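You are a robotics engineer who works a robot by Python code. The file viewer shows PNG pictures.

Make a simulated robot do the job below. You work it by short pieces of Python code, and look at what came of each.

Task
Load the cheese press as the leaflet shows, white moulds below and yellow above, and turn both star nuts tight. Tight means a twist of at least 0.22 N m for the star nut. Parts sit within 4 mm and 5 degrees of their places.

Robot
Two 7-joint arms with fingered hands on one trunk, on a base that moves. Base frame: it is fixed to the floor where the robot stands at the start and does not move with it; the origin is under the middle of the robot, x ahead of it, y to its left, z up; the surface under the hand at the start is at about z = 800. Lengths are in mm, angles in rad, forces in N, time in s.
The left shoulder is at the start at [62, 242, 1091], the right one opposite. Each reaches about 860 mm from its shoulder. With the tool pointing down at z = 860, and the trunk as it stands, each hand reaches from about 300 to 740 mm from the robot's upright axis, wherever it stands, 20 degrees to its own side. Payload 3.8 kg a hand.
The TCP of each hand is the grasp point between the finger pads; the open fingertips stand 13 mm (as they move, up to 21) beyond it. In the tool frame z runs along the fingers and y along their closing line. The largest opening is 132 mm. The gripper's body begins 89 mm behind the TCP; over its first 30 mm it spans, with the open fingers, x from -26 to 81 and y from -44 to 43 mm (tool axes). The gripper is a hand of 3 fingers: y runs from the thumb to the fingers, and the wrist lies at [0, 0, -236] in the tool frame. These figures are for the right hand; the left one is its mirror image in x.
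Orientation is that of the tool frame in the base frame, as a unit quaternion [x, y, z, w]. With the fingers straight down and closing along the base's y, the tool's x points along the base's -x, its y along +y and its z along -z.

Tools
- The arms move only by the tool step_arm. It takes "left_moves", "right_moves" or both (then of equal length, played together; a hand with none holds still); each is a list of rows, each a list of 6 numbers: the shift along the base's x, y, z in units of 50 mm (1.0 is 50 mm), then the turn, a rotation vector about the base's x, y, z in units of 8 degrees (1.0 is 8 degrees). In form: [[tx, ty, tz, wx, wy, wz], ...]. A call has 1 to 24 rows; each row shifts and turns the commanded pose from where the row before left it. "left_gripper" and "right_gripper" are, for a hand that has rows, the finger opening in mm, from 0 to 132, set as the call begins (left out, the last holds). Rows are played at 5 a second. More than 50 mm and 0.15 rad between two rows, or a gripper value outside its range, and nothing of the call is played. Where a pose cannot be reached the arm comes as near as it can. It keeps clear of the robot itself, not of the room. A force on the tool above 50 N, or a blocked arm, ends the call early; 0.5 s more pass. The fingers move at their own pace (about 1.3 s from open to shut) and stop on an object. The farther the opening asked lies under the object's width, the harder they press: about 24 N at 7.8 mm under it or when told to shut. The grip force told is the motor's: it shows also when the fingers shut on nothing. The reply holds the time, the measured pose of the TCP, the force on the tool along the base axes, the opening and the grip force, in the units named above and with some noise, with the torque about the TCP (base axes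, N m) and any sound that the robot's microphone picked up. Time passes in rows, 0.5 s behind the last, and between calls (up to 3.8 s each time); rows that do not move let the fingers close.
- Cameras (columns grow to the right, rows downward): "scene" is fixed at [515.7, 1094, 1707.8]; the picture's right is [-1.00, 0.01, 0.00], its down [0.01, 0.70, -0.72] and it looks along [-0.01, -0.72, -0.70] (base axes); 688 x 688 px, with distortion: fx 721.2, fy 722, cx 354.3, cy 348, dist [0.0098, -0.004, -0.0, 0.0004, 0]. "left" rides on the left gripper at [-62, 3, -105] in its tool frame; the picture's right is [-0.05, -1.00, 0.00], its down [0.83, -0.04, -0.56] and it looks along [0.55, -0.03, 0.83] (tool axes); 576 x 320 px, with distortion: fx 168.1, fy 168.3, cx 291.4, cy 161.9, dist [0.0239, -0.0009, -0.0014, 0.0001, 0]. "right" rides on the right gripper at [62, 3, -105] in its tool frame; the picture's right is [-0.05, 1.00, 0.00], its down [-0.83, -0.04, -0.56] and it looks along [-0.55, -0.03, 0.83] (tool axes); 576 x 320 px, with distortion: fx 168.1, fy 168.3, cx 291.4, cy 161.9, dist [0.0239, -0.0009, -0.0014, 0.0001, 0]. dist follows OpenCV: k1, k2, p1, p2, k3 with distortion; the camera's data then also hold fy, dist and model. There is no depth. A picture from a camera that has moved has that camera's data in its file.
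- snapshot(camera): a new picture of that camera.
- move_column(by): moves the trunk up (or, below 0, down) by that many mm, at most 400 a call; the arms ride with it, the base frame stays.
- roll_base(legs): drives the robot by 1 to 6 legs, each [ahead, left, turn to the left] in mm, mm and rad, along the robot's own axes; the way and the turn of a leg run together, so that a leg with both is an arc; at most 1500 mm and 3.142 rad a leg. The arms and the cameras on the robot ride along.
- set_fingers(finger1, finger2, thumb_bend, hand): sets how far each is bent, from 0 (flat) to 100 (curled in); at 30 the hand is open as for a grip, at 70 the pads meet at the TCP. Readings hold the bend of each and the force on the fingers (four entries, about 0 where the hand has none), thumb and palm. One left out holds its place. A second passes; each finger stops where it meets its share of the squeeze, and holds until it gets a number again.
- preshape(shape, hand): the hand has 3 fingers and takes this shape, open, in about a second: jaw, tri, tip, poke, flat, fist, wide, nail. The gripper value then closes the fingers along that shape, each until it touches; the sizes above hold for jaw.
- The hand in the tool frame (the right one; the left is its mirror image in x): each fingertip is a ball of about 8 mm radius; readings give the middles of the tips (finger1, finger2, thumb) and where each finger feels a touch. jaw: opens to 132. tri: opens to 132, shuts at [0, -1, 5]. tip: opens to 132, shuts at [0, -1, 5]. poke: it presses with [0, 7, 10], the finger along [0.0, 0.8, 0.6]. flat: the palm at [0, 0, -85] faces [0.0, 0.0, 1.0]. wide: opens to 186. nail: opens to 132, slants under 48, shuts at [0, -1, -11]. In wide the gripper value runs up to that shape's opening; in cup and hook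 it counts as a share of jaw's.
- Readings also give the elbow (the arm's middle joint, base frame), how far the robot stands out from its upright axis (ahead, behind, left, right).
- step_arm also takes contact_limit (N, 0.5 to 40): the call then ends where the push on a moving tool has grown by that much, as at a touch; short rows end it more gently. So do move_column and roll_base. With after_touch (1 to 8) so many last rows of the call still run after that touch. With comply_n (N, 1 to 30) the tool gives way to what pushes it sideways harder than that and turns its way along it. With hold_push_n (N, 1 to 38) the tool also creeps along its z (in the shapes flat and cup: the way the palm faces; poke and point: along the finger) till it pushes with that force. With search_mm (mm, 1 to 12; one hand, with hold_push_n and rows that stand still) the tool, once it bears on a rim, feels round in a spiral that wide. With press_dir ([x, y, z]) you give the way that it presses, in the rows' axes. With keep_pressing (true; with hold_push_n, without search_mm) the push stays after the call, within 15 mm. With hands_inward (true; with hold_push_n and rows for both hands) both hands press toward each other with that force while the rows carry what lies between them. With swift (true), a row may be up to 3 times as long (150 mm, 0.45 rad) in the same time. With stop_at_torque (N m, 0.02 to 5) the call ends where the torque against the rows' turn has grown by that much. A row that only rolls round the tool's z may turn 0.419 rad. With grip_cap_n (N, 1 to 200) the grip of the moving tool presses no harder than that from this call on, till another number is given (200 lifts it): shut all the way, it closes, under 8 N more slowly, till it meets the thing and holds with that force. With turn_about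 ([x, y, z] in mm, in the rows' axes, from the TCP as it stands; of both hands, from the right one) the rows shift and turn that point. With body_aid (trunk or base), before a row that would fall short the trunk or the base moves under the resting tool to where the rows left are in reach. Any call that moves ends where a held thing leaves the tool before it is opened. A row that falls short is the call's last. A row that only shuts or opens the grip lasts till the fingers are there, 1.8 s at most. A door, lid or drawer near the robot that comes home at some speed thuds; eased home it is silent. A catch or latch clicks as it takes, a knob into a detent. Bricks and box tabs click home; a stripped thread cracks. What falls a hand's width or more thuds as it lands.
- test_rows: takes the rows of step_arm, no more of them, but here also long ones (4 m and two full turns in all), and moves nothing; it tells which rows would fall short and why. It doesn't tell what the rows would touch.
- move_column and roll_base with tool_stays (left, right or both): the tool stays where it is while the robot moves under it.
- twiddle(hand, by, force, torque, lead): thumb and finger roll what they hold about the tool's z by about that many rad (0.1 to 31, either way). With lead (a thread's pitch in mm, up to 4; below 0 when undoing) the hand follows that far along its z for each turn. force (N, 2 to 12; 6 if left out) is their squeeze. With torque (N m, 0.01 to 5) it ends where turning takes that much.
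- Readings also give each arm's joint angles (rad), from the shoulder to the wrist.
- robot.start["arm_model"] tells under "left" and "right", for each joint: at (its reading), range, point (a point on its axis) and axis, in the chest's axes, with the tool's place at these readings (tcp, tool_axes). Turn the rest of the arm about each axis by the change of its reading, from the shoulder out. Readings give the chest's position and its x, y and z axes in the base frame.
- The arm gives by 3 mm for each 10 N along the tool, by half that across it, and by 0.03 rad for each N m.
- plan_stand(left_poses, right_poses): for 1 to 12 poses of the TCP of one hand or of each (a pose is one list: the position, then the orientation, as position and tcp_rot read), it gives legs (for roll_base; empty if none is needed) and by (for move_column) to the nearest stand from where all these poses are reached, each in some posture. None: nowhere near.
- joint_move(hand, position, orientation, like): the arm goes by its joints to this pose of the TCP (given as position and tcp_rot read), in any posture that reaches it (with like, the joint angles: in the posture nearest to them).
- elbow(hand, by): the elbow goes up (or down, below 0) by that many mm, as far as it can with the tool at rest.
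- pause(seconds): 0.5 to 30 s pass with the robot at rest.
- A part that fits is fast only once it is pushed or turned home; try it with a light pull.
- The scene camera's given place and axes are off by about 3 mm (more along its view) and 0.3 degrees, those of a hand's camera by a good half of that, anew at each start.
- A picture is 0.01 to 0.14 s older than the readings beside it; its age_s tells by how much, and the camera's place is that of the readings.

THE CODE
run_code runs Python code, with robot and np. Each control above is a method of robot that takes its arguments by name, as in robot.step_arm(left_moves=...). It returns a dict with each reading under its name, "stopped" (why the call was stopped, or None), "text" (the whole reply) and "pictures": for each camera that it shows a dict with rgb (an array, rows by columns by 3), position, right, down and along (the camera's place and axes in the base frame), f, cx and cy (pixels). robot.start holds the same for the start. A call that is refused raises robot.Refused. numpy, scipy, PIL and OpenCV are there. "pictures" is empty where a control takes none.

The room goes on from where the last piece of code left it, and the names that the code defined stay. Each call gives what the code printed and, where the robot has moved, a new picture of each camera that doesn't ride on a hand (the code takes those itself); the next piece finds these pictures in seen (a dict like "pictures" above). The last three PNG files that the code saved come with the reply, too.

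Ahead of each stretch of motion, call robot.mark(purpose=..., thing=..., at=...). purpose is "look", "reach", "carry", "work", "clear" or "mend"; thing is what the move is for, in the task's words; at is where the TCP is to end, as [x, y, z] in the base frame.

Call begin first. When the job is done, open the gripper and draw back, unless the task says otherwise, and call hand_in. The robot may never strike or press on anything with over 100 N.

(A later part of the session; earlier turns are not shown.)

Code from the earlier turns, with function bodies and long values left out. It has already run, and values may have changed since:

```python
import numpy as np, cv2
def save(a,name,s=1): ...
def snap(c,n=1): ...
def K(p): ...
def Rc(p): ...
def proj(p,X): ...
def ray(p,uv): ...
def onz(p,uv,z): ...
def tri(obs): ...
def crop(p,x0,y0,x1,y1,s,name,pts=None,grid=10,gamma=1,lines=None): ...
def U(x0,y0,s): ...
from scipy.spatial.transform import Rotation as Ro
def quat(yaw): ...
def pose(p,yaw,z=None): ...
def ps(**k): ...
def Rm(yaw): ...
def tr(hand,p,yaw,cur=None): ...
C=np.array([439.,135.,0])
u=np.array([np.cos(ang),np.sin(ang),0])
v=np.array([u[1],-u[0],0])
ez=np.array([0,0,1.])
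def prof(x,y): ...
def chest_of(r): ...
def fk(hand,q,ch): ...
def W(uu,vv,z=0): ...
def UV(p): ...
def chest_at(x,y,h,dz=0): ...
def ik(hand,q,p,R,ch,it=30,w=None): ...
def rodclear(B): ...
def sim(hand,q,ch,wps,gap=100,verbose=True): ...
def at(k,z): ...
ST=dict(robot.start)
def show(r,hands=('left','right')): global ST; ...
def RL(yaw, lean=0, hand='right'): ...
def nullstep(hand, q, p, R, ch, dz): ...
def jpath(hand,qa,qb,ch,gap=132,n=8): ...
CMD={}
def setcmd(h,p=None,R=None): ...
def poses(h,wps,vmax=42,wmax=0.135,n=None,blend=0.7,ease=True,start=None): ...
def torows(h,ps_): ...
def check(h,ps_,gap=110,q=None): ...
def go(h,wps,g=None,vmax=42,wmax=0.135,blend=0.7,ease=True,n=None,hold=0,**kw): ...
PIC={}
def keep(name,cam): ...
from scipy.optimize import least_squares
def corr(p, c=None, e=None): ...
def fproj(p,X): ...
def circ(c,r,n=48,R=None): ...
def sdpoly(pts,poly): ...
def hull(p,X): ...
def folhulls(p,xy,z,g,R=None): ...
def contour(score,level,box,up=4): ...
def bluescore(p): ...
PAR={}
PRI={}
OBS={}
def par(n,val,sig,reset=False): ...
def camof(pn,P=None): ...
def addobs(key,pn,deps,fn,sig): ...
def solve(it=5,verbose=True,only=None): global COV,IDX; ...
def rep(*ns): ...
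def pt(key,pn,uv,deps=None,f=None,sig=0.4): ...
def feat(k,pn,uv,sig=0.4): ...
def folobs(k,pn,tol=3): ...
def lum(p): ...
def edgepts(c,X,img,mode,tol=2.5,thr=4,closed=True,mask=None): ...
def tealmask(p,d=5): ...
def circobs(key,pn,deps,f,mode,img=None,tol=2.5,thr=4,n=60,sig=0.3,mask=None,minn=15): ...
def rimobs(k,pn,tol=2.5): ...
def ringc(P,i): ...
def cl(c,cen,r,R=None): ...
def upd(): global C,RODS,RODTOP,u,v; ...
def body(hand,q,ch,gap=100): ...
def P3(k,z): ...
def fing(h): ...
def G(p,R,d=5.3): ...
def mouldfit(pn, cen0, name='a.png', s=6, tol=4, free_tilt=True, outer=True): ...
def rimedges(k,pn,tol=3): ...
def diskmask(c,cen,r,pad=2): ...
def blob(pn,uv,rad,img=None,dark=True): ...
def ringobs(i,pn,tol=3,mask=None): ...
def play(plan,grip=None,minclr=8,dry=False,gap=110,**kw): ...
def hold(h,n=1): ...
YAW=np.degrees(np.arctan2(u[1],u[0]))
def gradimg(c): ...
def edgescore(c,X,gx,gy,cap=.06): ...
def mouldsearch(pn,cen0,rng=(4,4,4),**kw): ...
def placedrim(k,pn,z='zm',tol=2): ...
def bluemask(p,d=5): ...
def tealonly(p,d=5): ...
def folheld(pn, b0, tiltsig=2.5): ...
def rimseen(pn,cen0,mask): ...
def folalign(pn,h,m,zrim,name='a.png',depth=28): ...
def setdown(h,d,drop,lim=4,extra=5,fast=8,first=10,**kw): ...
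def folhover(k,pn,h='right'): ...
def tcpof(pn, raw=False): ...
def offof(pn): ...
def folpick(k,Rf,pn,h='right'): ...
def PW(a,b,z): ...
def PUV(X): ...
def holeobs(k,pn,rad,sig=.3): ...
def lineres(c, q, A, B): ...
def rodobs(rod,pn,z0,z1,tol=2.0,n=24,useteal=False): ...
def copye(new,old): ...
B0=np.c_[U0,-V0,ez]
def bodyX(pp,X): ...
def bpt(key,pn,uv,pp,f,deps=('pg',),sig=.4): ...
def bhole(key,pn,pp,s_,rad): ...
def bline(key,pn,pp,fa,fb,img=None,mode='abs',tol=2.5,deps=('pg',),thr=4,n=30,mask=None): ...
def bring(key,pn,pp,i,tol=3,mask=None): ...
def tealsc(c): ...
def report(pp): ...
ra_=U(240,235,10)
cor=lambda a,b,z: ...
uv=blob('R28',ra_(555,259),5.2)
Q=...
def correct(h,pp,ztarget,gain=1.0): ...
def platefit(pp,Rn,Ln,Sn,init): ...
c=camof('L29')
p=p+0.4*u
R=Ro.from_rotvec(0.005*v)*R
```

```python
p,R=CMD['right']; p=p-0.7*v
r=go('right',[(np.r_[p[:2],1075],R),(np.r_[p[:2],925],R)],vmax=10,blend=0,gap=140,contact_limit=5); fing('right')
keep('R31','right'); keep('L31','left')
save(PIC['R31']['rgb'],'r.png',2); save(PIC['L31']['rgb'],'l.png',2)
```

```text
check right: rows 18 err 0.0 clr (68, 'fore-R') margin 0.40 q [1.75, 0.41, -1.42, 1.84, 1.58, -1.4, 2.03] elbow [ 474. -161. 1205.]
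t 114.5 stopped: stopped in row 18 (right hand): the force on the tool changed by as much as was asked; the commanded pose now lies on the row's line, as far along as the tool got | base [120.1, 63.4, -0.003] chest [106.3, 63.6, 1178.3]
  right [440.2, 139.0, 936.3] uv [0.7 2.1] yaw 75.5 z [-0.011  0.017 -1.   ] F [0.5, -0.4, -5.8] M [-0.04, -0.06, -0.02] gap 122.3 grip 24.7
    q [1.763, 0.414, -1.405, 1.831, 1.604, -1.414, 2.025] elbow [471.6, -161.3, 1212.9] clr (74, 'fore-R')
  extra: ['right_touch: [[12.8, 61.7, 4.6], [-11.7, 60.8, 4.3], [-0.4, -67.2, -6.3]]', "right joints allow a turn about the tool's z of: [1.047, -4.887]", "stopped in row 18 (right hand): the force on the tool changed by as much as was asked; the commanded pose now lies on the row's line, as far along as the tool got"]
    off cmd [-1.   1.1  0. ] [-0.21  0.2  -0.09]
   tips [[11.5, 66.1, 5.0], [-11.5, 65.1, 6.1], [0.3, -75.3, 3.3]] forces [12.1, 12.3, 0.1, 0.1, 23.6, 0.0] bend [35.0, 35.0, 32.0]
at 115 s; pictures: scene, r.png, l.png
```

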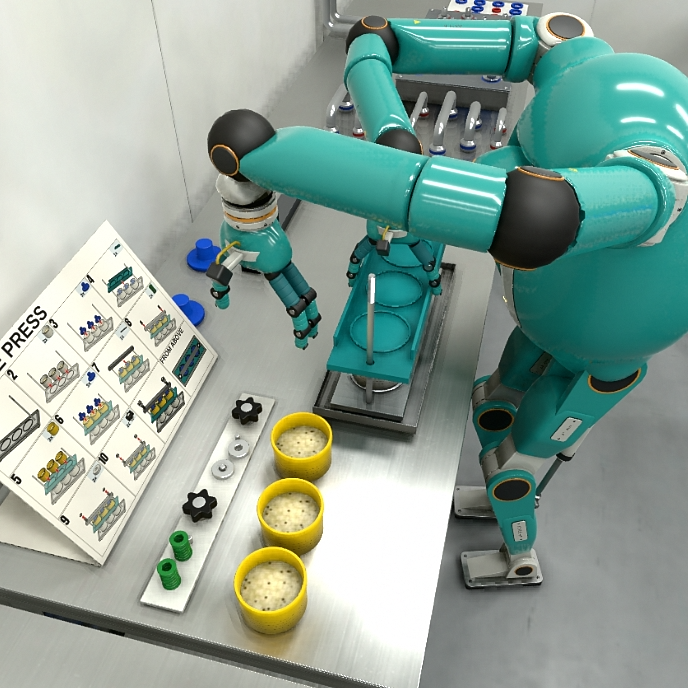

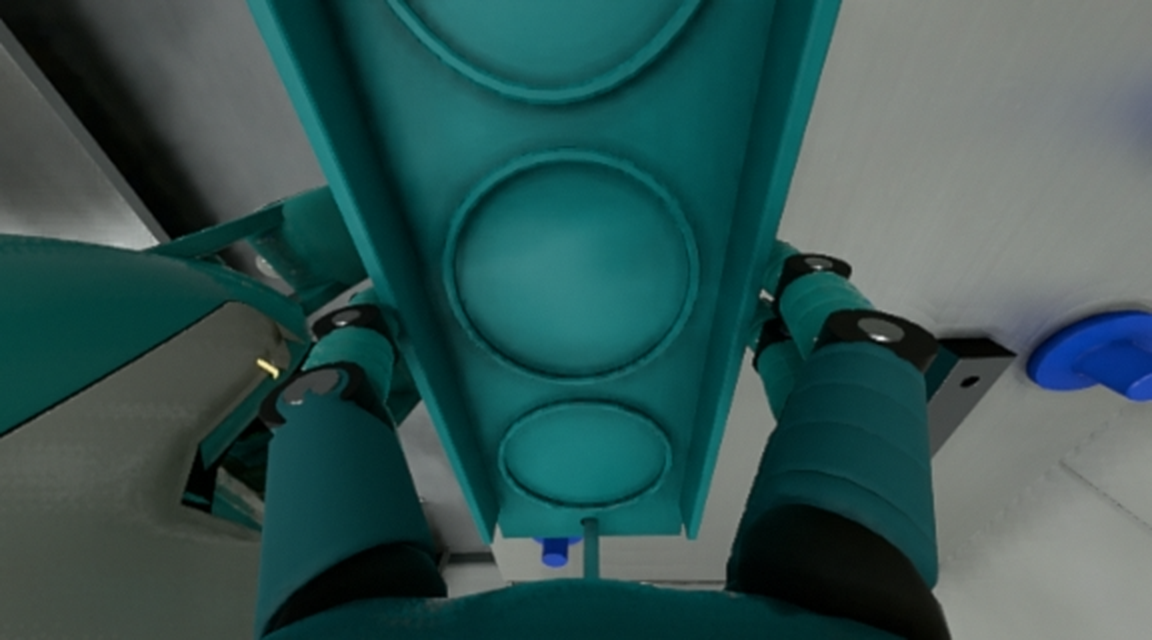

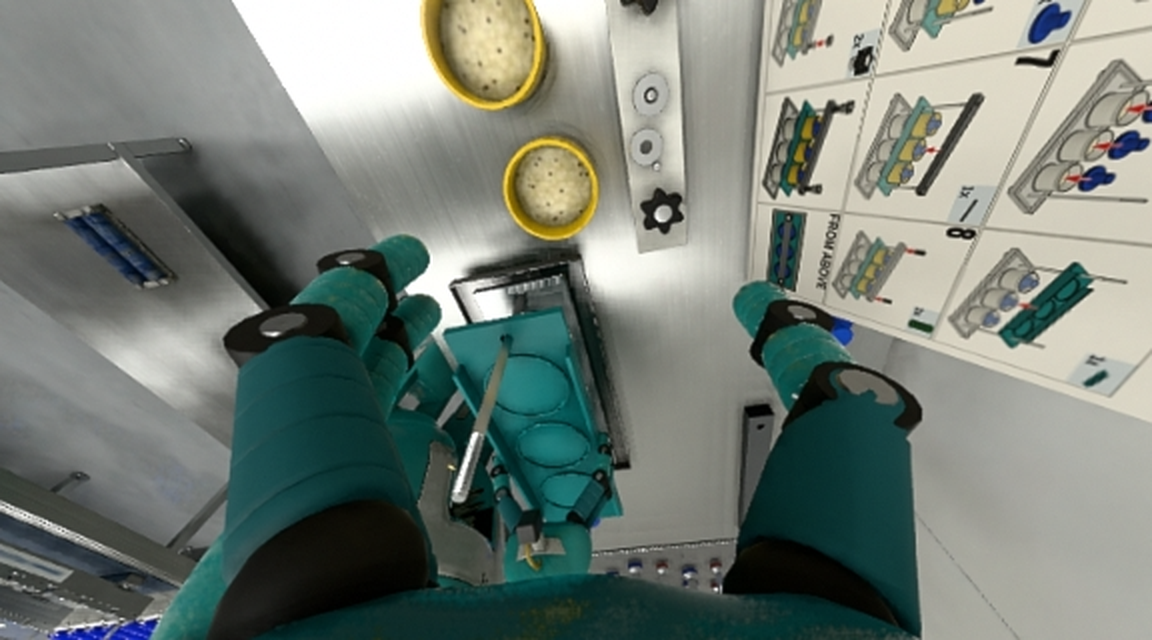

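```python
r=go('right',[(CMD['right'][0]-[0,0,2],None)],n=1,hold=2,gap=140); print(r.get('right_mean force'))
keep('R32','right'); keep('S32','scene'); keep('L32','left')
crop(PIC['S32'],310,300,440,430,8,'a.png')
```

```text
check right: rows 3 err 0.0 clr (73, 'fore-R') margin 0.60 q [1.76, 0.42, -1.41, 1.84, 1.6, -1.41, 2.02] elbow [ 473. -162. 1211.]
t 115.2 stopped: None | base [120.1, 63.4, -0.003] chest [106.6, 64.2, 1179.0]
  right [440.3, 139.0, 935.9] uv [0.7 2.2] yaw 75.5 z [-0.008  0.019 -1.   ] F [-0.8, 0.0, -1.0] M [-0.02, -0.11, 0.02] gap 122.3 grip 24.2
    q [1.761, 0.414, -1.407, 1.829, 1.602, -1.414, 2.025] elbow [473.4, -159.4, 1213.8] clr (74, 'fore-R')
  extra: ['left_mean force: [0.39, 0.23, 0.08]', 'right_mean force: [-0.55, 0.0, -1.15]', 'right_touch: [[11.9, 61.0, 5.6], [-11.1, 61.4, 4.5], [0.0, -66.7, -6.2]]', "right joints allow a turn about the tool's z of: [1.047, -4.887]"]
    off cmd [-0.9  1.1  1.6] [-0.07  0.02 -0.02]
[-0.55, 0.0, -1.15]
at 115 s; pictures: scene, a.png
```

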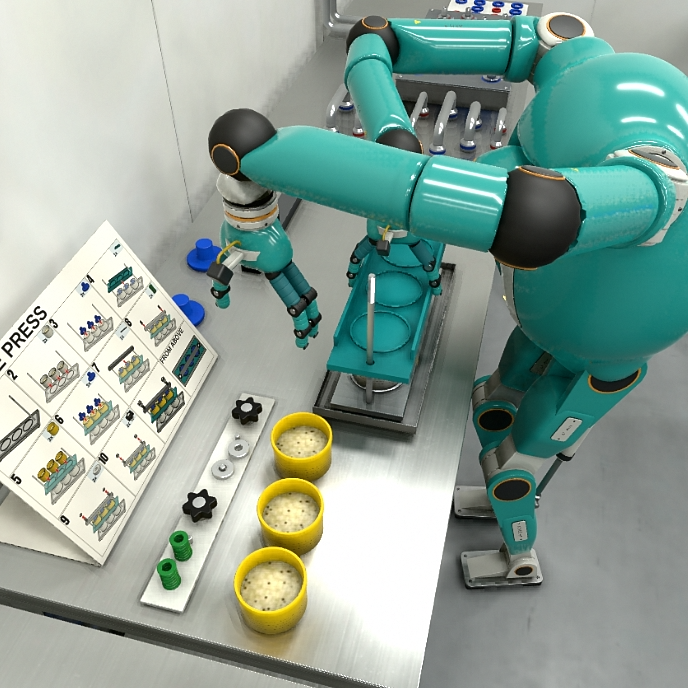

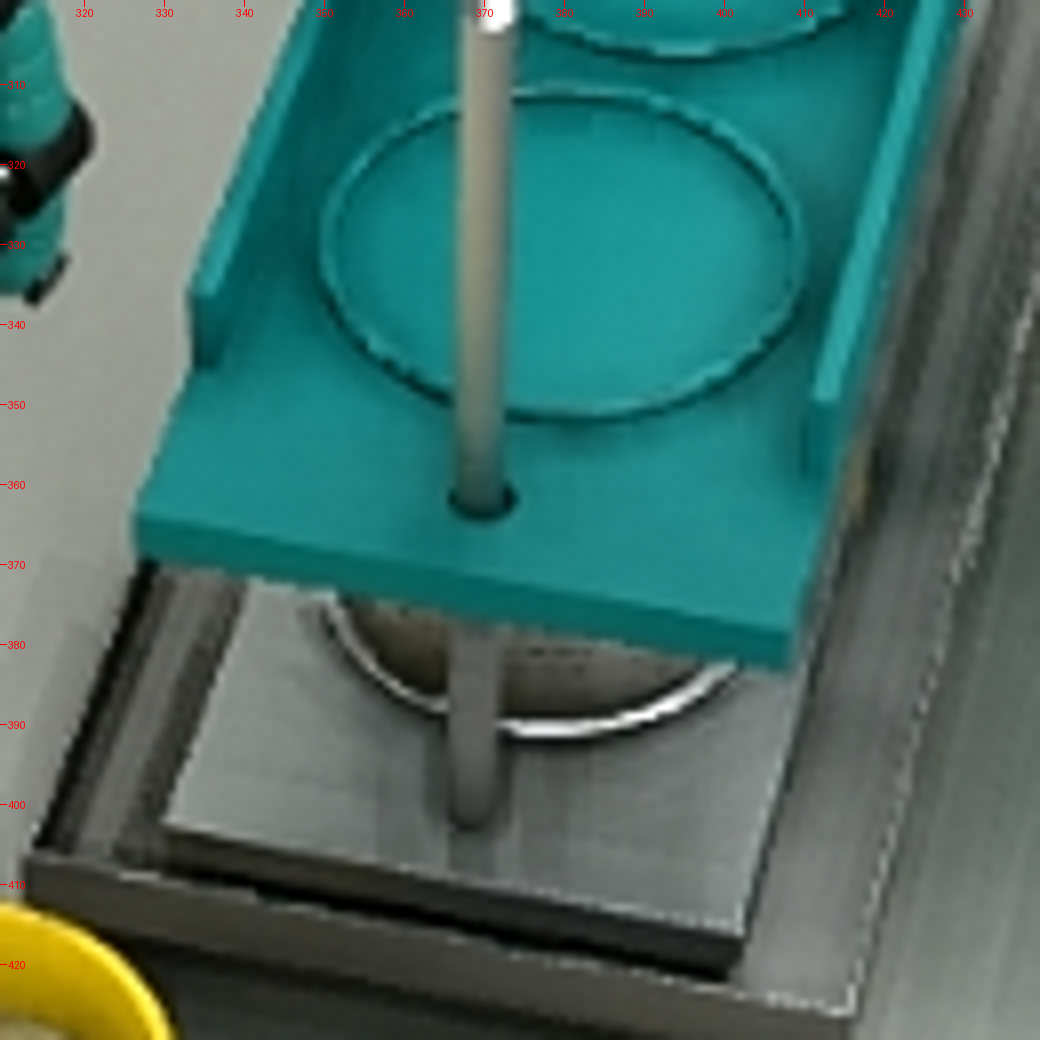

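```python
YL=YAW+180
pr=hold('right')+poses('right',[(CMD['right'][0]+[0,0,55],None),(W(-40,150,1020),80),(W(-200,230,1020),100),(W(-330,200,1010),120)],blend=0.8)
pl=hold('left',3)+poses('left',[(P3('y1',985),YL),(P3('y1',905),YL)],blend=0.8,vmax=28)
robot.mark(purpose='clear',thing='teal plate',at=W(-330,200,1010).tolist())
r=play({'right':pr,'left':pl},grip={'right':146,'left':116},gap=150)
keep('L33','left'); keep('S33','scene'); keep('R33','right')
for tol in(4,1.5): rimobs('y1','L33',tol); solve(2,verbose=False)
upd(); rep('y1','e_L33')
save(PIC['L33']['rgb'],'l.png',2)
```

```text
check right: rows 15 err 0.0 clr (74, 'fore-R') margin 0.42 q [1.54, 1.4, -1.23, 1.91, 1.75, -1.54, 0.33] elbow [ 330. -435. 1250.]
  check left: rows 15 err 0.0 clr (91, 'finger-L') margin 0.43 q [1.72, 1.34, -1.83, 1.71, -1.36, 1.13, 0.38] elbow [ 349.  546. 1263.]
t 120.8 stopped: None | base [120.1, 63.4, -0.003] chest [106.7, 64.3, 1178.8]
  right [547.8, -227.4, 1007.4] uv [-327.1  198. ] yaw 120.0 z [-0.001  0.003 -1.   ] F [-0.1, 0.4, -0.2] M [0.01, 0.0, -0.04] gap 144.5 grip 0.1
    q [1.534, 1.4, -1.23, 1.911, 1.749, -1.539, 0.335] elbow [331.2, -436.5, 1248.2] clr (160, 'cam-R')
  left [583.6, 410.3, 903.1] uv [299.2  73. ] yaw 255.3 z [-0.006 -0.002 -1.   ] F [0.5, 0.1, 0.2] M [0.0, 0.0, -0.01] gap 116.0 grip 0.0
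    q [1.71, 1.346, -1.822, 1.707, -1.356, 1.134, 0.367] elbow [346.8, 545.8, 1262.0] clr (93, 'finger-L')
  extra: ["left joints allow a turn about the tool's z of: [3.316, -2.618]", "right joints allow a turn about the tool's z of: [2.618, -3.316]"]
    off cmd [-1.2  3.3 -2.6] [ 0.16  0.04 -0.  ]
    off cmd [-1.9  1.3 -1.9] [-0.12  0.34 -0.11]
y1 [585.5 409.1] +- [0.3 0.3]
e_L33 [ 0.1  1.  -0.4 -0.8  0.  -0. ] +- [0.4 0.4 0.4 1.4 1.4 1.5]
at 121 s; pictures: scene, l.png
```

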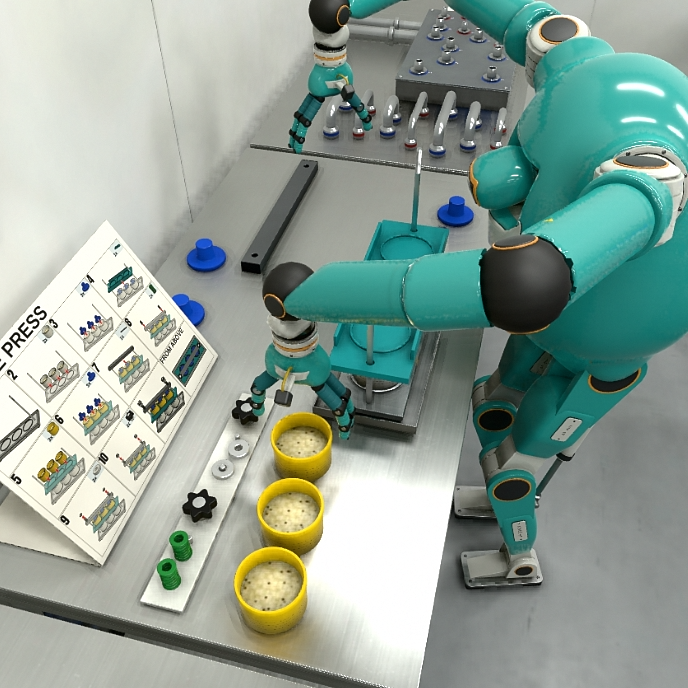

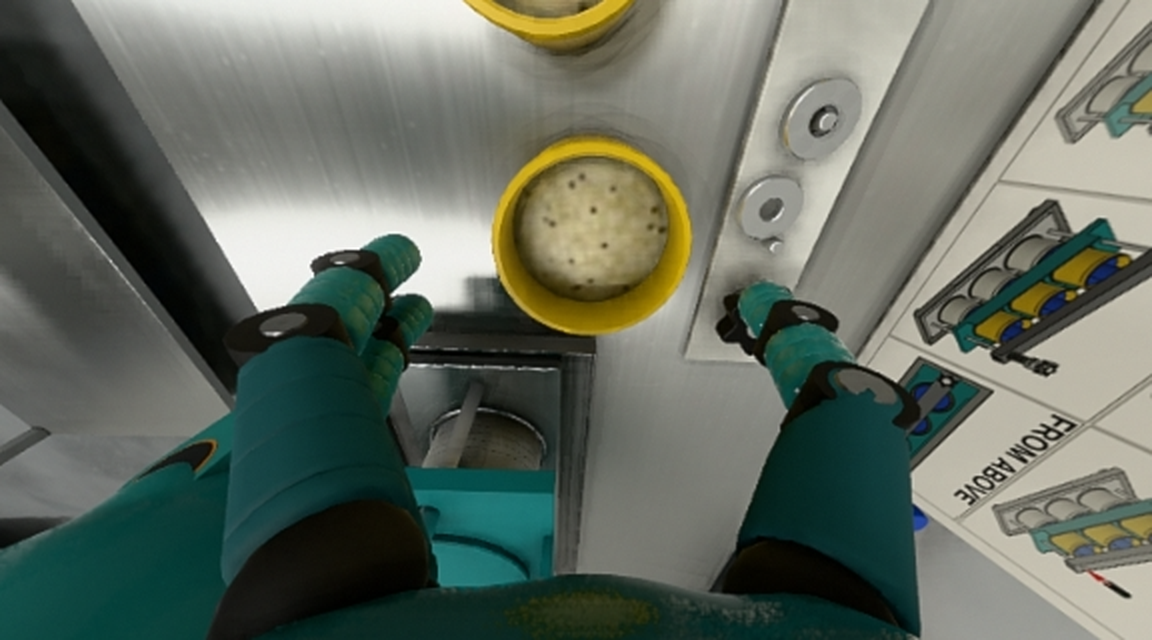

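```python
o=offof('L33'); print(o.round(1))
robot.mark(purpose='reach',thing='yellow mould',at=P3('y1',846).tolist())
go('left',[(P3('y1',846)-0.7*o,YL)],vmax=22)
r=go('left',[(CMD['left'][0],None)],g=72,n=1,grip_cap_n=18); fing('left'); print(r.get('left_touch')); zpick=r['left_position'][2]
assert 75<r['left_finger_gap']<86
ps_=poses('left',[(P3('y1',905),YL),(W(285,150,1005),YL),(W(110,165,1020),YL),(W(0,30,1015),YL),(W(0,0,988),YL)],blend=0.7)
t=robot.test_rows(left_moves=torows('left',ps_+[(W(0,0,965),Rm(YL))]))['text']; print(t); assert t.startswith('every')
robot.mark(purpose='carry',thing='yellow mould',at=W(0,0,965).tolist())
r=play({'left':ps_}); fing('left')
save(keep('L34','left')['rgb'],'l.png',2); keep('S34','scene');
```

```text
[-2.4  0.3 -1.5]
  check left: rows 4 err 0.0 clr (91, 'finger-L') margin 0.71 q [1.62, 1.27, -1.85, 1.65, -1.41, 1.02, 0.39] elbow [ 365.  539. 1235.]
t 121.9 stopped: None | base [120.1, 63.4, -0.003] chest [106.8, 64.3, 1178.8]
  left [586.6, 408.6, 844.4] uv [298.3  76.4] yaw 255.3 z [-0.006 -0.002 -1.   ] F [-0.3, -0.1, 1.1] M [0.03, -0.01, 0.0] gap 116.0 grip 0.1
    q [1.6, 1.267, -1.834, 1.641, -1.407, 1.03, 0.374] elbow [366.7, 538.0, 1232.5] clr (93, 'finger-L')
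  extra: ["left joints allow a turn about the tool's z of: [3.316, -2.618]"]
    off cmd [-0.5 -0.3 -2.7] [-0.12  0.34 -0.11]
  check left: rows 1 err 0.0 clr (92, 'finger-L') margin 0.73 q [1.61, 1.27, -1.84, 1.65, -1.42, 1.03, 0.39] elbow [ 364.  540. 1233.]
t 123.4 stopped: None | base [120.1, 63.4, -0.003] chest [106.9, 64.2, 1178.8]
  left [586.4, 408.3, 844.4] uv [298.   76.2] yaw 255.4 z [-0.006 -0.002 -1.   ] F [-0.9, -0.3, -0.9] M [0.03, 0.07, -0.01] gap 80.2 grip 17.5
    q [1.6, 1.269, -1.834, 1.644, -1.408, 1.03, 0.375] elbow [366.7, 538.0, 1232.5] clr (94, 'fore-L')
  extra: ['left_mean force: [-0.28, -0.01, -0.16]', 'left_touch: [[-11.2, 42.3, 5.3], [10.1, 42.2, 5.1], [-0.5, -46.3, 3.5]]', 'right_mean force: [0.19, -0.07, -0.16]', "left joints allow a turn about the tool's z of: [3.316, -2.618]"]
    off cmd [-0.7 -0.6 -2.7] [-0.12  0.34 -0.04]
   tips [[-12.3, 46.5, 5.3], [12.7, 47.0, 5.3], [-0.3, -51.5, 4.0]] forces [9.5, 9.5, 0.0, 0.0, 18.5, 0.1] bend [46.0, 46.0, 45.0]
[[-11.2, 42.3, 5.3], [10.1, 42.2, 5.1], [-0.5, -46.3, 3.5]]
every row is in reach
left fingertips at the last pose, as now bent (base frame): [[395.0, 162.0, 960.0], [389.0, 139.0, 960.0], [488.0, 125.0, 961.0]]
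  check left: rows 15 err 0.0 clr (72, 'finger-L') margin 0.30 q [2.07, 0.92, -1.7, 2.21, -1.31, 1.17, 1.35] elbow [ 419.  417. 1334.]
t 126.8 stopped: None | base [120.1, 63.4, -0.003] chest [106.9, 64.4, 1178.8]
  left [437.0, 139.2, 988.4] uv [ 0. -1.] yaw 255.3 z [-0.005 -0.004 -1.   ] F [-0.8, 0.3, -3.3] M [0.0, -0.03, -0.01] gap 79.3 grip 17.5
    q [2.086, 0.927, -1.716, 2.217, -1.293, 1.154, 1.34] elbow [416.4, 415.7, 1338.3] clr (86, 'cam-L')
  extra: ['left_touch: [[-11.1, 42.1, 4.6], [9.9, 42.0, 4.9], [-0.5, -46.2, 4.1]]', "left joints allow a turn about the tool's z of: [4.363, -2.443]"]
    off cmd [-1.   0.3  0.4] [-0.21  0.27 -0.11]
   tips [[-12.3, 46.5, 5.3], [12.7, 47.0, 5.3], [-0.3, -51.5, 4.0]] forces [9.1, 9.2, 0.1, 0.0, 18.2, 0.0] bend [46.0, 46.0, 45.0]
at 127 s; pictures: scene, l.png
```

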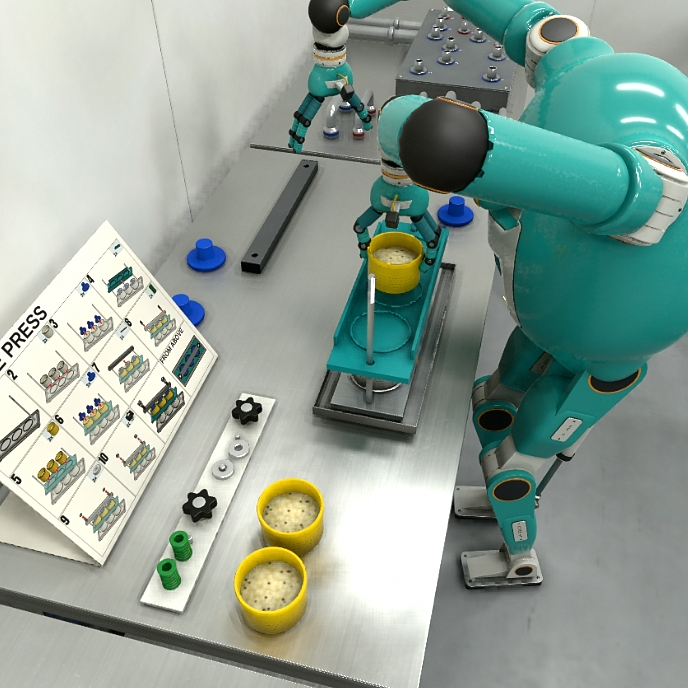

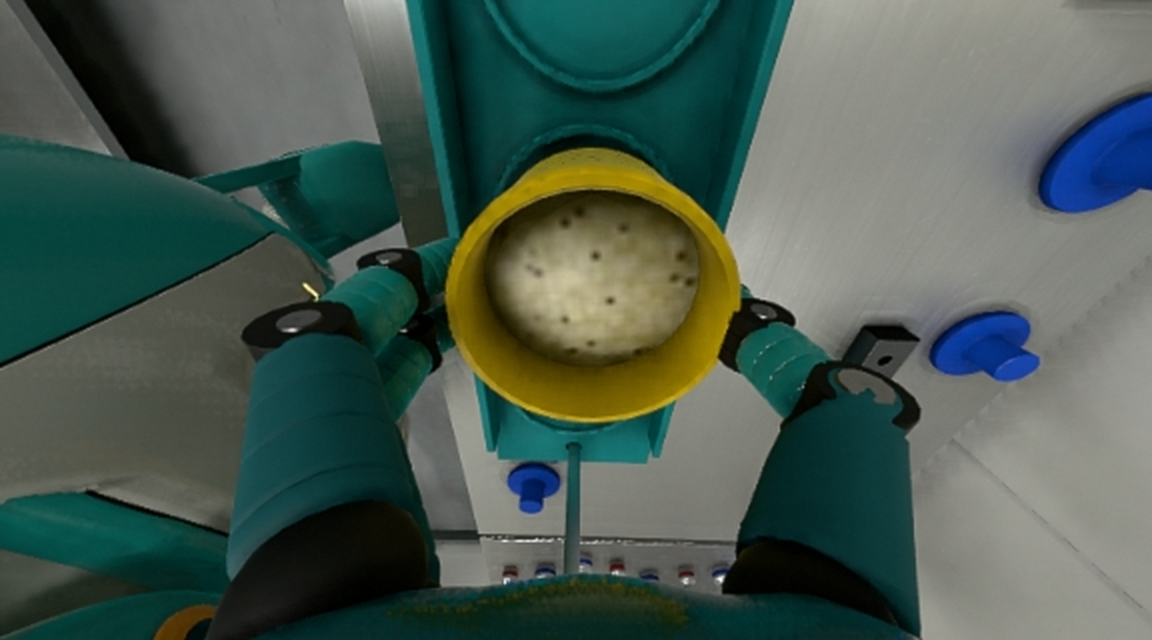

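```python
def yscore(c): a=c['rgb'].astype(float); return (np.minimum(a[...,0],a[...,1]*1.15)-a[...,2])/(a.max(2)+25)*100
def ymask(c,d=5): return cv2.dilate((yscore(c)>15).astype(np.uint8),np.ones((d,d),np.uint8))>0
def yhulls(c,x):
    R=Ro.from_rotvec([x[3]/100,x[4]/100,0]).as_matrix(); e=R[:,2]
    return [hull(c,np.r_[circ(x[:3],45.5,60,R),circ(x[:3]-6*e,45.5,60,R)]),hull(c,np.r_[circ(x[:3]-6*e,44,60,R),circ(x[:3]-60*e,44,60,R)])]
def yheld(pn,cen0,name='a.png',extra=()):
    c=camof(pn); x=np.r_[cen0,0,0]; sco=yscore(c)
    for tol in(8,3,1.5):
        hs=yhulls(c,x); A=np.vstack(hs); q=contour(sco,32,np.r_[A.min(0)-10,A.max(0)+11]); q=q[abs(np.minimum(sdpoly(q,hs[0]),sdpoly(q,hs[1])))<tol]; q=q[::3]
        def f(x):
            hs=yhulls(c,x); return np.r_[np.minimum(sdpoly(q,hs[0]),sdpoly(q,hs[1]))*min(1,np.sqrt(60/len(q))),x[3:]/1.2,(x[2]-cen0[2])/1.5]
        o=least_squares(f,x,loss='soft_l1',f_scale=.3); x=o.x
    e=Ro.from_rotvec([x[3]/100,x[4]/100,0]).apply(ez); foot=x[:3]-60*e
    print('rim uv',UV(x[:3]).round(1),'foot uv',UV(foot).round(1),'tilt',np.degrees(x[3:]/100).round(1))
    b=np.r_[np.maximum(A.min(0)-[40,70],0),A.max(0)+[40,25]].astype(int)
    if name: crop(c,*b,4,name,pts=q,lines=[np.r_[h_,h_[:1]] for h_ in yhulls(c,x)]+list(extra),gamma=.8)
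    return foot
def plateseen(pn,rings=(-1,0,1),edges=None,tols=(3,1.5),extra_mask=None):
    for tol in tols:
        c=camof(pn); m=ymask(c,7)|bluemask(c,7)
        if extra_mask is not None: m|=extra_mask
        for i in rings: bring('r%d'%i,pn,'ps',i,tol,m)
        for j,(a,b,s_) in enumerate(edges or []): bline('e%d'%j,pn,'ps',lambda P,a=a,s_=s_:[a,s_*P['pg'][1],P['pg'][2]],lambda P,b=b,s_=s_:[b,s_*P['pg'][1],P['pg'][2]],tealsc(c),tol=tol,mask=m)
        solve(2,verbose=False)
    upd(); print([(key,np.median(abs(fn(PAR))).round(2)) for key,(d_,fn,sg) in OBS.items() if key[1]==pn])
def pring(i): return bodyX(PAR['ps'],[110*i,0,0])[0]
def ringlines(pn): return [fproj(camof(pn),bodyX(PAR['ps'],circ([110*i,0,PAR['pg'][4]],PAR['pg'][5],60))) for i in(-1,0,1)]
par('ps',[0,0,919.5,0,0,0],[1,1,3,10,5,5])
s3=U(310,300,8)
for k,uv,f in(('c1',s3(134,513),cor(1,1,0)),('c3',s3(795,636),cor(1,-1,0))): bpt(k,'S32',uv,'ps',f)
bring('r1','S34','ps',1,2)
for tol in(3,1.5):
    for k in('fA','fE','fF'): folobs(k,'L34',tol)
    solve(2,verbose=False)
plateseen('L34',(0,1),[(125,50,1),(125,50,-1)]); report('ps'); rep('e_L34')
foot=yheld('L34',W(0,0,1004.5),extra=ringlines('L34')[1:]); d=pring(0)-foot; print('shift u,v',(d@u).round(1),(d@v).round(1),'drop',-d[2])
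```

```text
[(('fA', 'L34'), np.float64(0.09)), (('fE', 'L34'), np.float64(0.2)), (('fF', 'L34'), np.float64(0.29)), (('r0', 'L34'), np.float64(0.97)), (('r1', 'L34'), np.float64(0.26)), (('e0', 'L34'), np.float64(0.08)), (('e1', 'L34'), np.float64(0.17))]
rodL hole off u,v 0.56 -1.27 top z 917.5
rodR hole off u,v -0.57 -0.24 top z 917.3
ps [-1.000e-01 -8.000e-01  9.174e+02 -4.700e+00 -6.000e-01  2.900e+00] +- [0.4 0.4 0.9 6.7 4.  2.6]
e_L34 [ 0.3  0.2 -1.2  1.8  1.6 -0.1] +- [0.4 0.4 0.4 1.  0.9 0.8]
rim uv [-3.0000e-01  9.0000e-01  1.0054e+03] foot uv [-9.000e-01  1.400e+00  9.454e+02] tilt [-0.6 -0.3]
shift u,v 0.9 -2.2 drop 28.020987181691567
at 127 s; pictures: a.png
```

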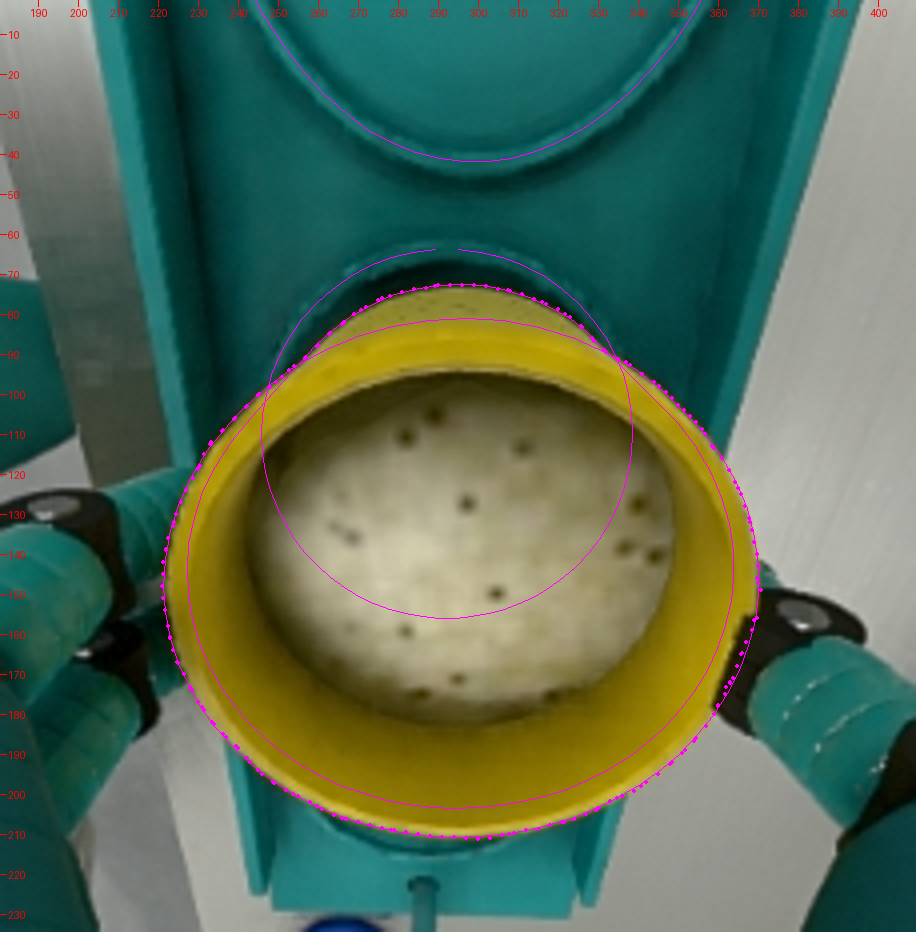

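```python
r=setdown('left',0.9*u-2.1*v,28); fing('left'); print('rise from the counter',r['left_position'][2]-zpick)
keep('L35','left'); foot=yheld('L35',W(0,0,977.5),extra=ringlines('L35')[1:])
```

```text
check left: rows 6 err 0.0 clr (86, 'cam-L') margin 0.29 q [2.03, 0.89, -1.77, 2.23, -1.4, 1.1, 1.4] elbow [ 428.  410. 1321.]
t 128.7 stopped: stopped in row 5 (left hand): the force on the tool changed by as much as was asked; the commanded pose now lies on the row's line, as far along as the tool got | base [120.1, 63.4, -0.003] chest [106.9, 64.2, 1178.7]
  left [436.2, 140.9, 965.3] uv [ 1.5 -2.2] yaw 255.2 z [-0.006 -0.005 -1.   ] F [0.8, -0.1, -2.2] M [-0.01, 0.1, -0.03] gap 78.5 grip 17.6
    q [2.04, 0.902, -1.744, 2.222, -1.36, 1.124, 1.368] elbow [424.9, 410.7, 1323.0] clr (85, 'cam-L')
  extra: ['left_touch: [[-11.4, 42.4, 5.4], [10.3, 42.1, 5.2], [-0.9, -46.2, 3.7]]', "left joints allow a turn about the tool's z of: [4.363, -2.443]", "stopped in row 5 (left hand): the force on the tool changed by as much as was asked; the commanded pose now lies on the row's line, as far along as the tool got"]
    off cmd [0.  0.6 0. ] [-0.28  0.36 -0.2 ]
   tips [[-12.3, 46.5, 5.3], [12.7, 47.0, 5.3], [-0.3, -51.5, 4.0]] forces [9.5, 9.5, 0.1, 0.1, 18.9, 0.0] bend [47.0, 46.0, 45.0]
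rise from the counter 120.89999999999998
rim uv [ 1.700e+00 -9.000e-01  9.806e+02] foot uv [ 1.000e+00 -7.000e-01  9.206e+02] tilt [-0.7  0. ]
at 129 s; pictures: scene, a.png
```

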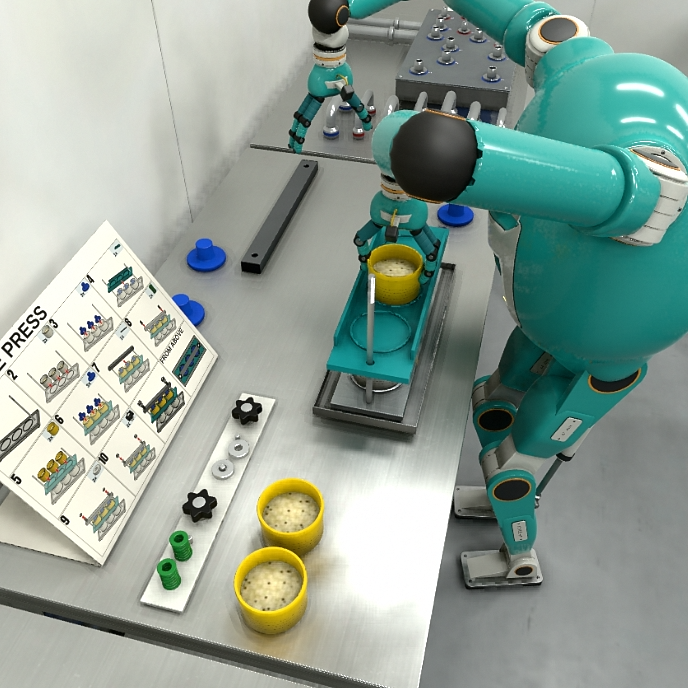

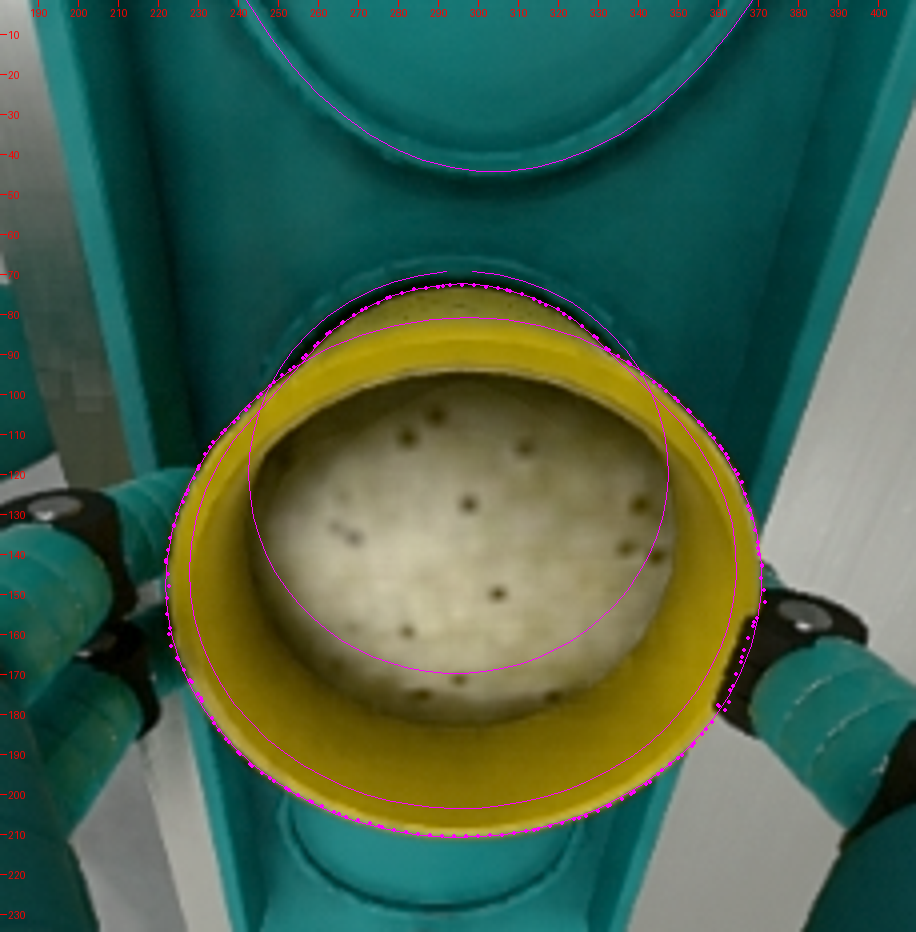

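```python
for tol in(3,1.5):
    for k in('fA','fE','fF'): folobs(k,'L35',tol)
plateseen('L35',(-1,0,1),[(115,50,1),(115,50,-1),(-110,-155,1),(-110,-155,-1)],tols=(4,2,1.5)); report('ps'); rep('e_L35','e_L34','pg')
foot=yheld('L35',W(0,0,980),extra=ringlines('L35')); d=pring(0)-foot; print('shift u,v',(d@u).round(1),(d@v).round(1),'drop',-d[2])
keep('S35','scene'); c=camof('S35'); crop(c,355,235,445,320,11,'b.png',gamma=.7)
c=camof('L35'); crop(c,230,50,360,120,9,'c.png',gamma=.55)
```

```text
[(('fA', 'L35'), np.float64(0.13)), (('fE', 'L35'), np.float64(0.23)), (('fF', 'L35'), np.float64(0.22)), (('r-1', 'L35'), np.float64(0.61)), (('r1', 'L35'), np.float64(0.28)), (('e0', 'L35'), np.float64(0.09)), (('e1', 'L35'), np.float64(0.17)), (('e2', 'L35'), np.float64(0.09)), (('e3', 'L35'), np.float64(0.11))]
rodL hole off u,v 0.72 -1.27 top z 917.8
rodR hole off u,v -0.52 -0.64 top z 917.1
ps [ 1.000e-01 -1.100e+00  9.174e+02 -5.100e+00 -2.100e+00  1.800e+00] +- [0.3 0.3 0.8 6.2 1.3 1. ]
e_L35 [ 0.8  0.7  0.3  0.4 -0.8  1.4] +- [0.3 0.4 0.3 0.9 0.8 0.8]
e_L34 [ 0.  -0.  -1.3  1.6  1.9 -0.3] +- [0.3 0.4 0.3 0.9 0.8 0.8]
pg [199.6  63.9  21.5  10.8   5.8  47.4] +- [0.3 0.2 0.3 0.3 0.3 0.1]
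rim uv [9.000e-01 0.000e+00 9.808e+02] foot uv [2.000e-01 2.000e-01 9.208e+02] tilt [-0.7  0. ]
shift u,v -0.1 -1.1 drop 3.3884556725104176
at 129 s; pictures: a.png, b.png, c.png
```

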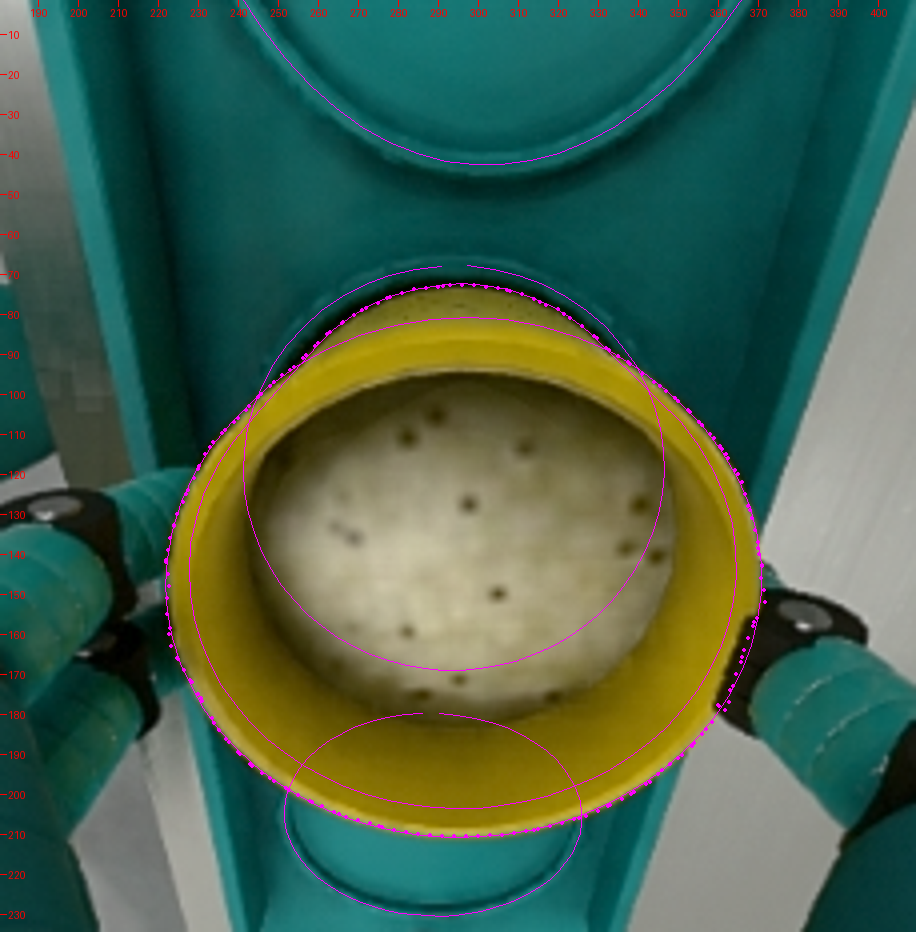

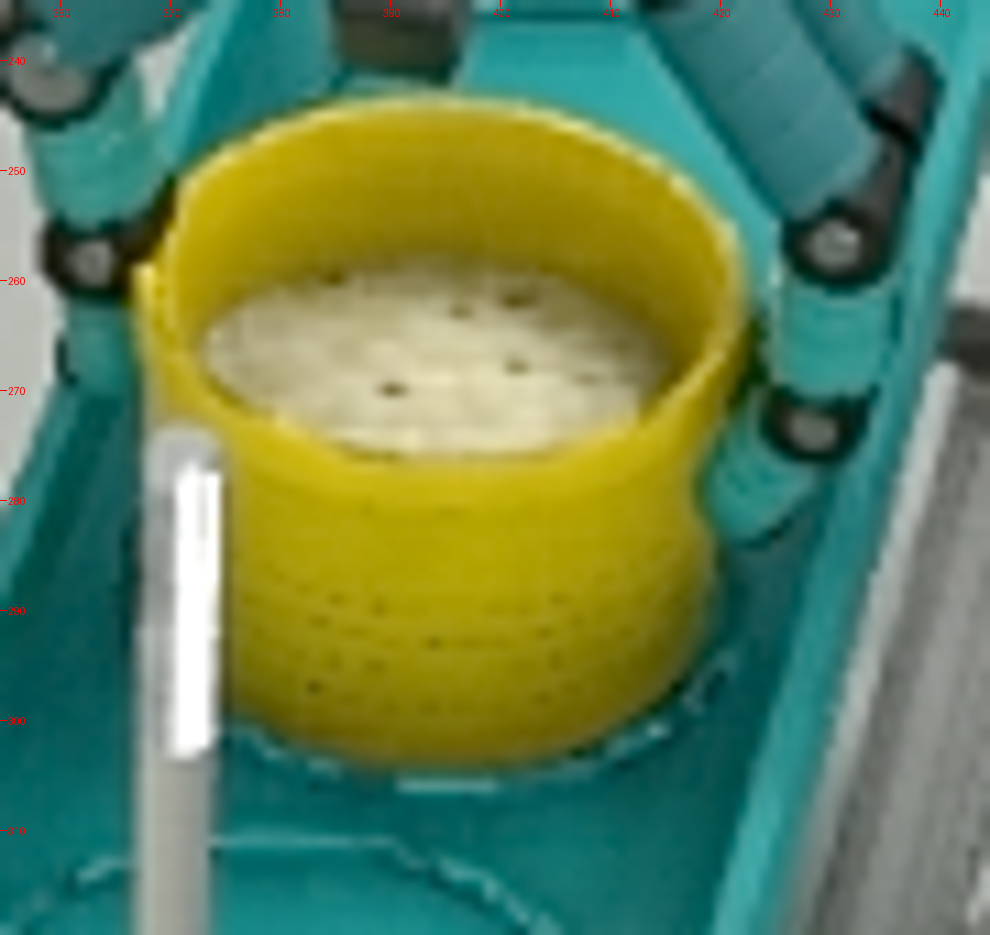

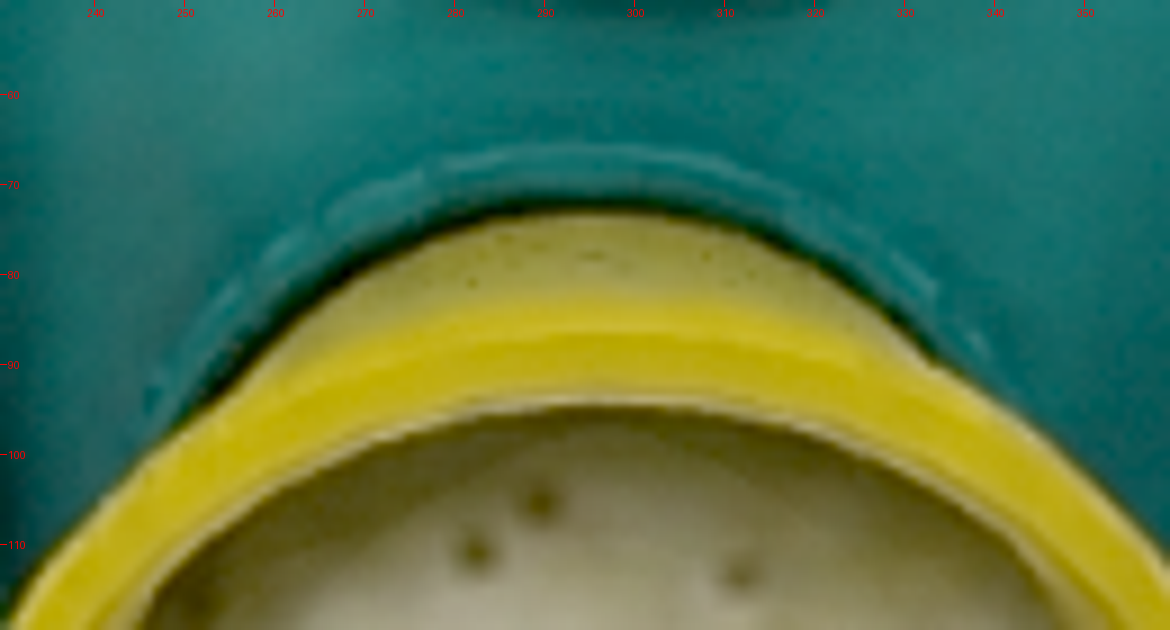

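```python
Ry=RL(YL,-22,'left'); print(Ry.apply([0,0,-236])@u)
pl=hold('left')+poses('left',[(CMD['left'][0]+[0,0,60],None),(W(90,165,1040),RL(YL,-5,'left')),(W(300,165,1010),RL(YL,-15,'left')),(G(P3('y2',945),Ry),Ry),(G(P3('y2',900),Ry),Ry)],blend=0.7)
em,cl_,q=check('left',pl)
sim('left',q,chest_of(ST),[('g',G(P3('y2',842),Ry),Ry),('up',G(P3('y2',905),Ry),Ry),('via',W(320,175,1010),Ry),('via',W(110,165,1030),Ry),('h',G(W(110,0,1020),Ry),Ry),('in',G(W(110,0,961),Ry),Ry)],gap=100)
robot.mark(purpose='reach',thing='yellow mould',at=G(P3('y2',842),Ry).tolist())
r=play({'left':pl},grip={'left':112})
keep('L36','left'); keep('S36','scene')
for tol in(4,1.5): rimobs('y2','L36',tol); rimobs('y3','L36',tol); solve(2,verbose=False)
upd(); rep('y2','e_L36')
save(PIC['L36']['rgb'],'l.png',2)
par('m5',C[:2],3); par('zy',980,3)
for tol in(2.5,1.2): placedrim('m5','S36','zy',tol); solve(2,verbose=False)
print(UV(P3('m5',PAR['zy'])).round(1))
```

```text
-88.40705611355767
  check left: rows 19 err 0.0 clr (79, 'finger-L') margin 0.29 q [1.79, 1.38, -2.02, 1.71, -1.72, 1.17, 0.48] elbow [ 337.  552. 1273.]
g        err   0.0 clr (112, 'fore-L') q [1.68, 1.3, -2.04, 1.65, -1.78, 1.06, 0.54] elbow [ 356.  544. 1247.]
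up       err   0.0 clr (113, 'fore-L') q [1.8, 1.39, -2.02, 1.71, -1.71, 1.18, 0.47] elbow [ 336.  553. 1276.]
via      err   0.0 clr (119, 'fore-L') q [1.95, 1.03, -1.88, 1.37, -1.49, 1.43, 0.42] elbow [ 411.  459. 1302.]
via      err   0.0 clr (87, 'finger-L') q [2.08, 0.73, -1.79, 1.52, -1.36, 1.55, 0.86] elbow [ 441.  358. 1326.]
h        err   0.0 clr (42, 'finger-L') q [2.18, 0.99, -1.79, 2.22, -1.34, 1.5, 1.28] elbow [ 398.  429. 1361.]
in       err   0.0 clr (25, 'cam-L') q [2.07, 0.92, -1.86, 2.23, -1.48, 1.42, 1.37] elbow [ 420.  418. 1331.]
  check left: rows 19 err 0.0 clr (79, 'finger-L') margin 0.29 q [1.79, 1.38, -2.02, 1.71, -1.72, 1.17, 0.48] elbow [ 337.  552. 1273.]
t 134.2 stopped: None | base [120.1, 63.4, -0.003] chest [106.6, 64.2, 1179.0]
  left [596.1, 530.5, 903.4] uv [418.7  55. ] yaw 255.0 z [ 0.093  0.359 -0.929] F [0.7, -0.4, 0.9] M [0.01, 0.02, -0.02] gap 111.3 grip 0.0
    q [1.782, 1.381, -2.009, 1.698, -1.712, 1.164, 0.459] elbow [337.8, 550.6, 1270.0] clr (122, 'fore-L')
  extra: ["left joints allow a turn about the tool's z of: [3.491, -2.443]"]
    off cmd [ 1.5  1.4 -1.5] [-0.19  0.2  -0.35]
y2 [595. 531.] +- [0.3 0.3]
e_L36 [ 0.2 -0.5  1.   0.1  0.   0.1] +- [0.4 0.4 0.4 1.4 1.4 1.3]
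[  0.   0. 980.]
at 134 s; pictures: scene, l.png
```

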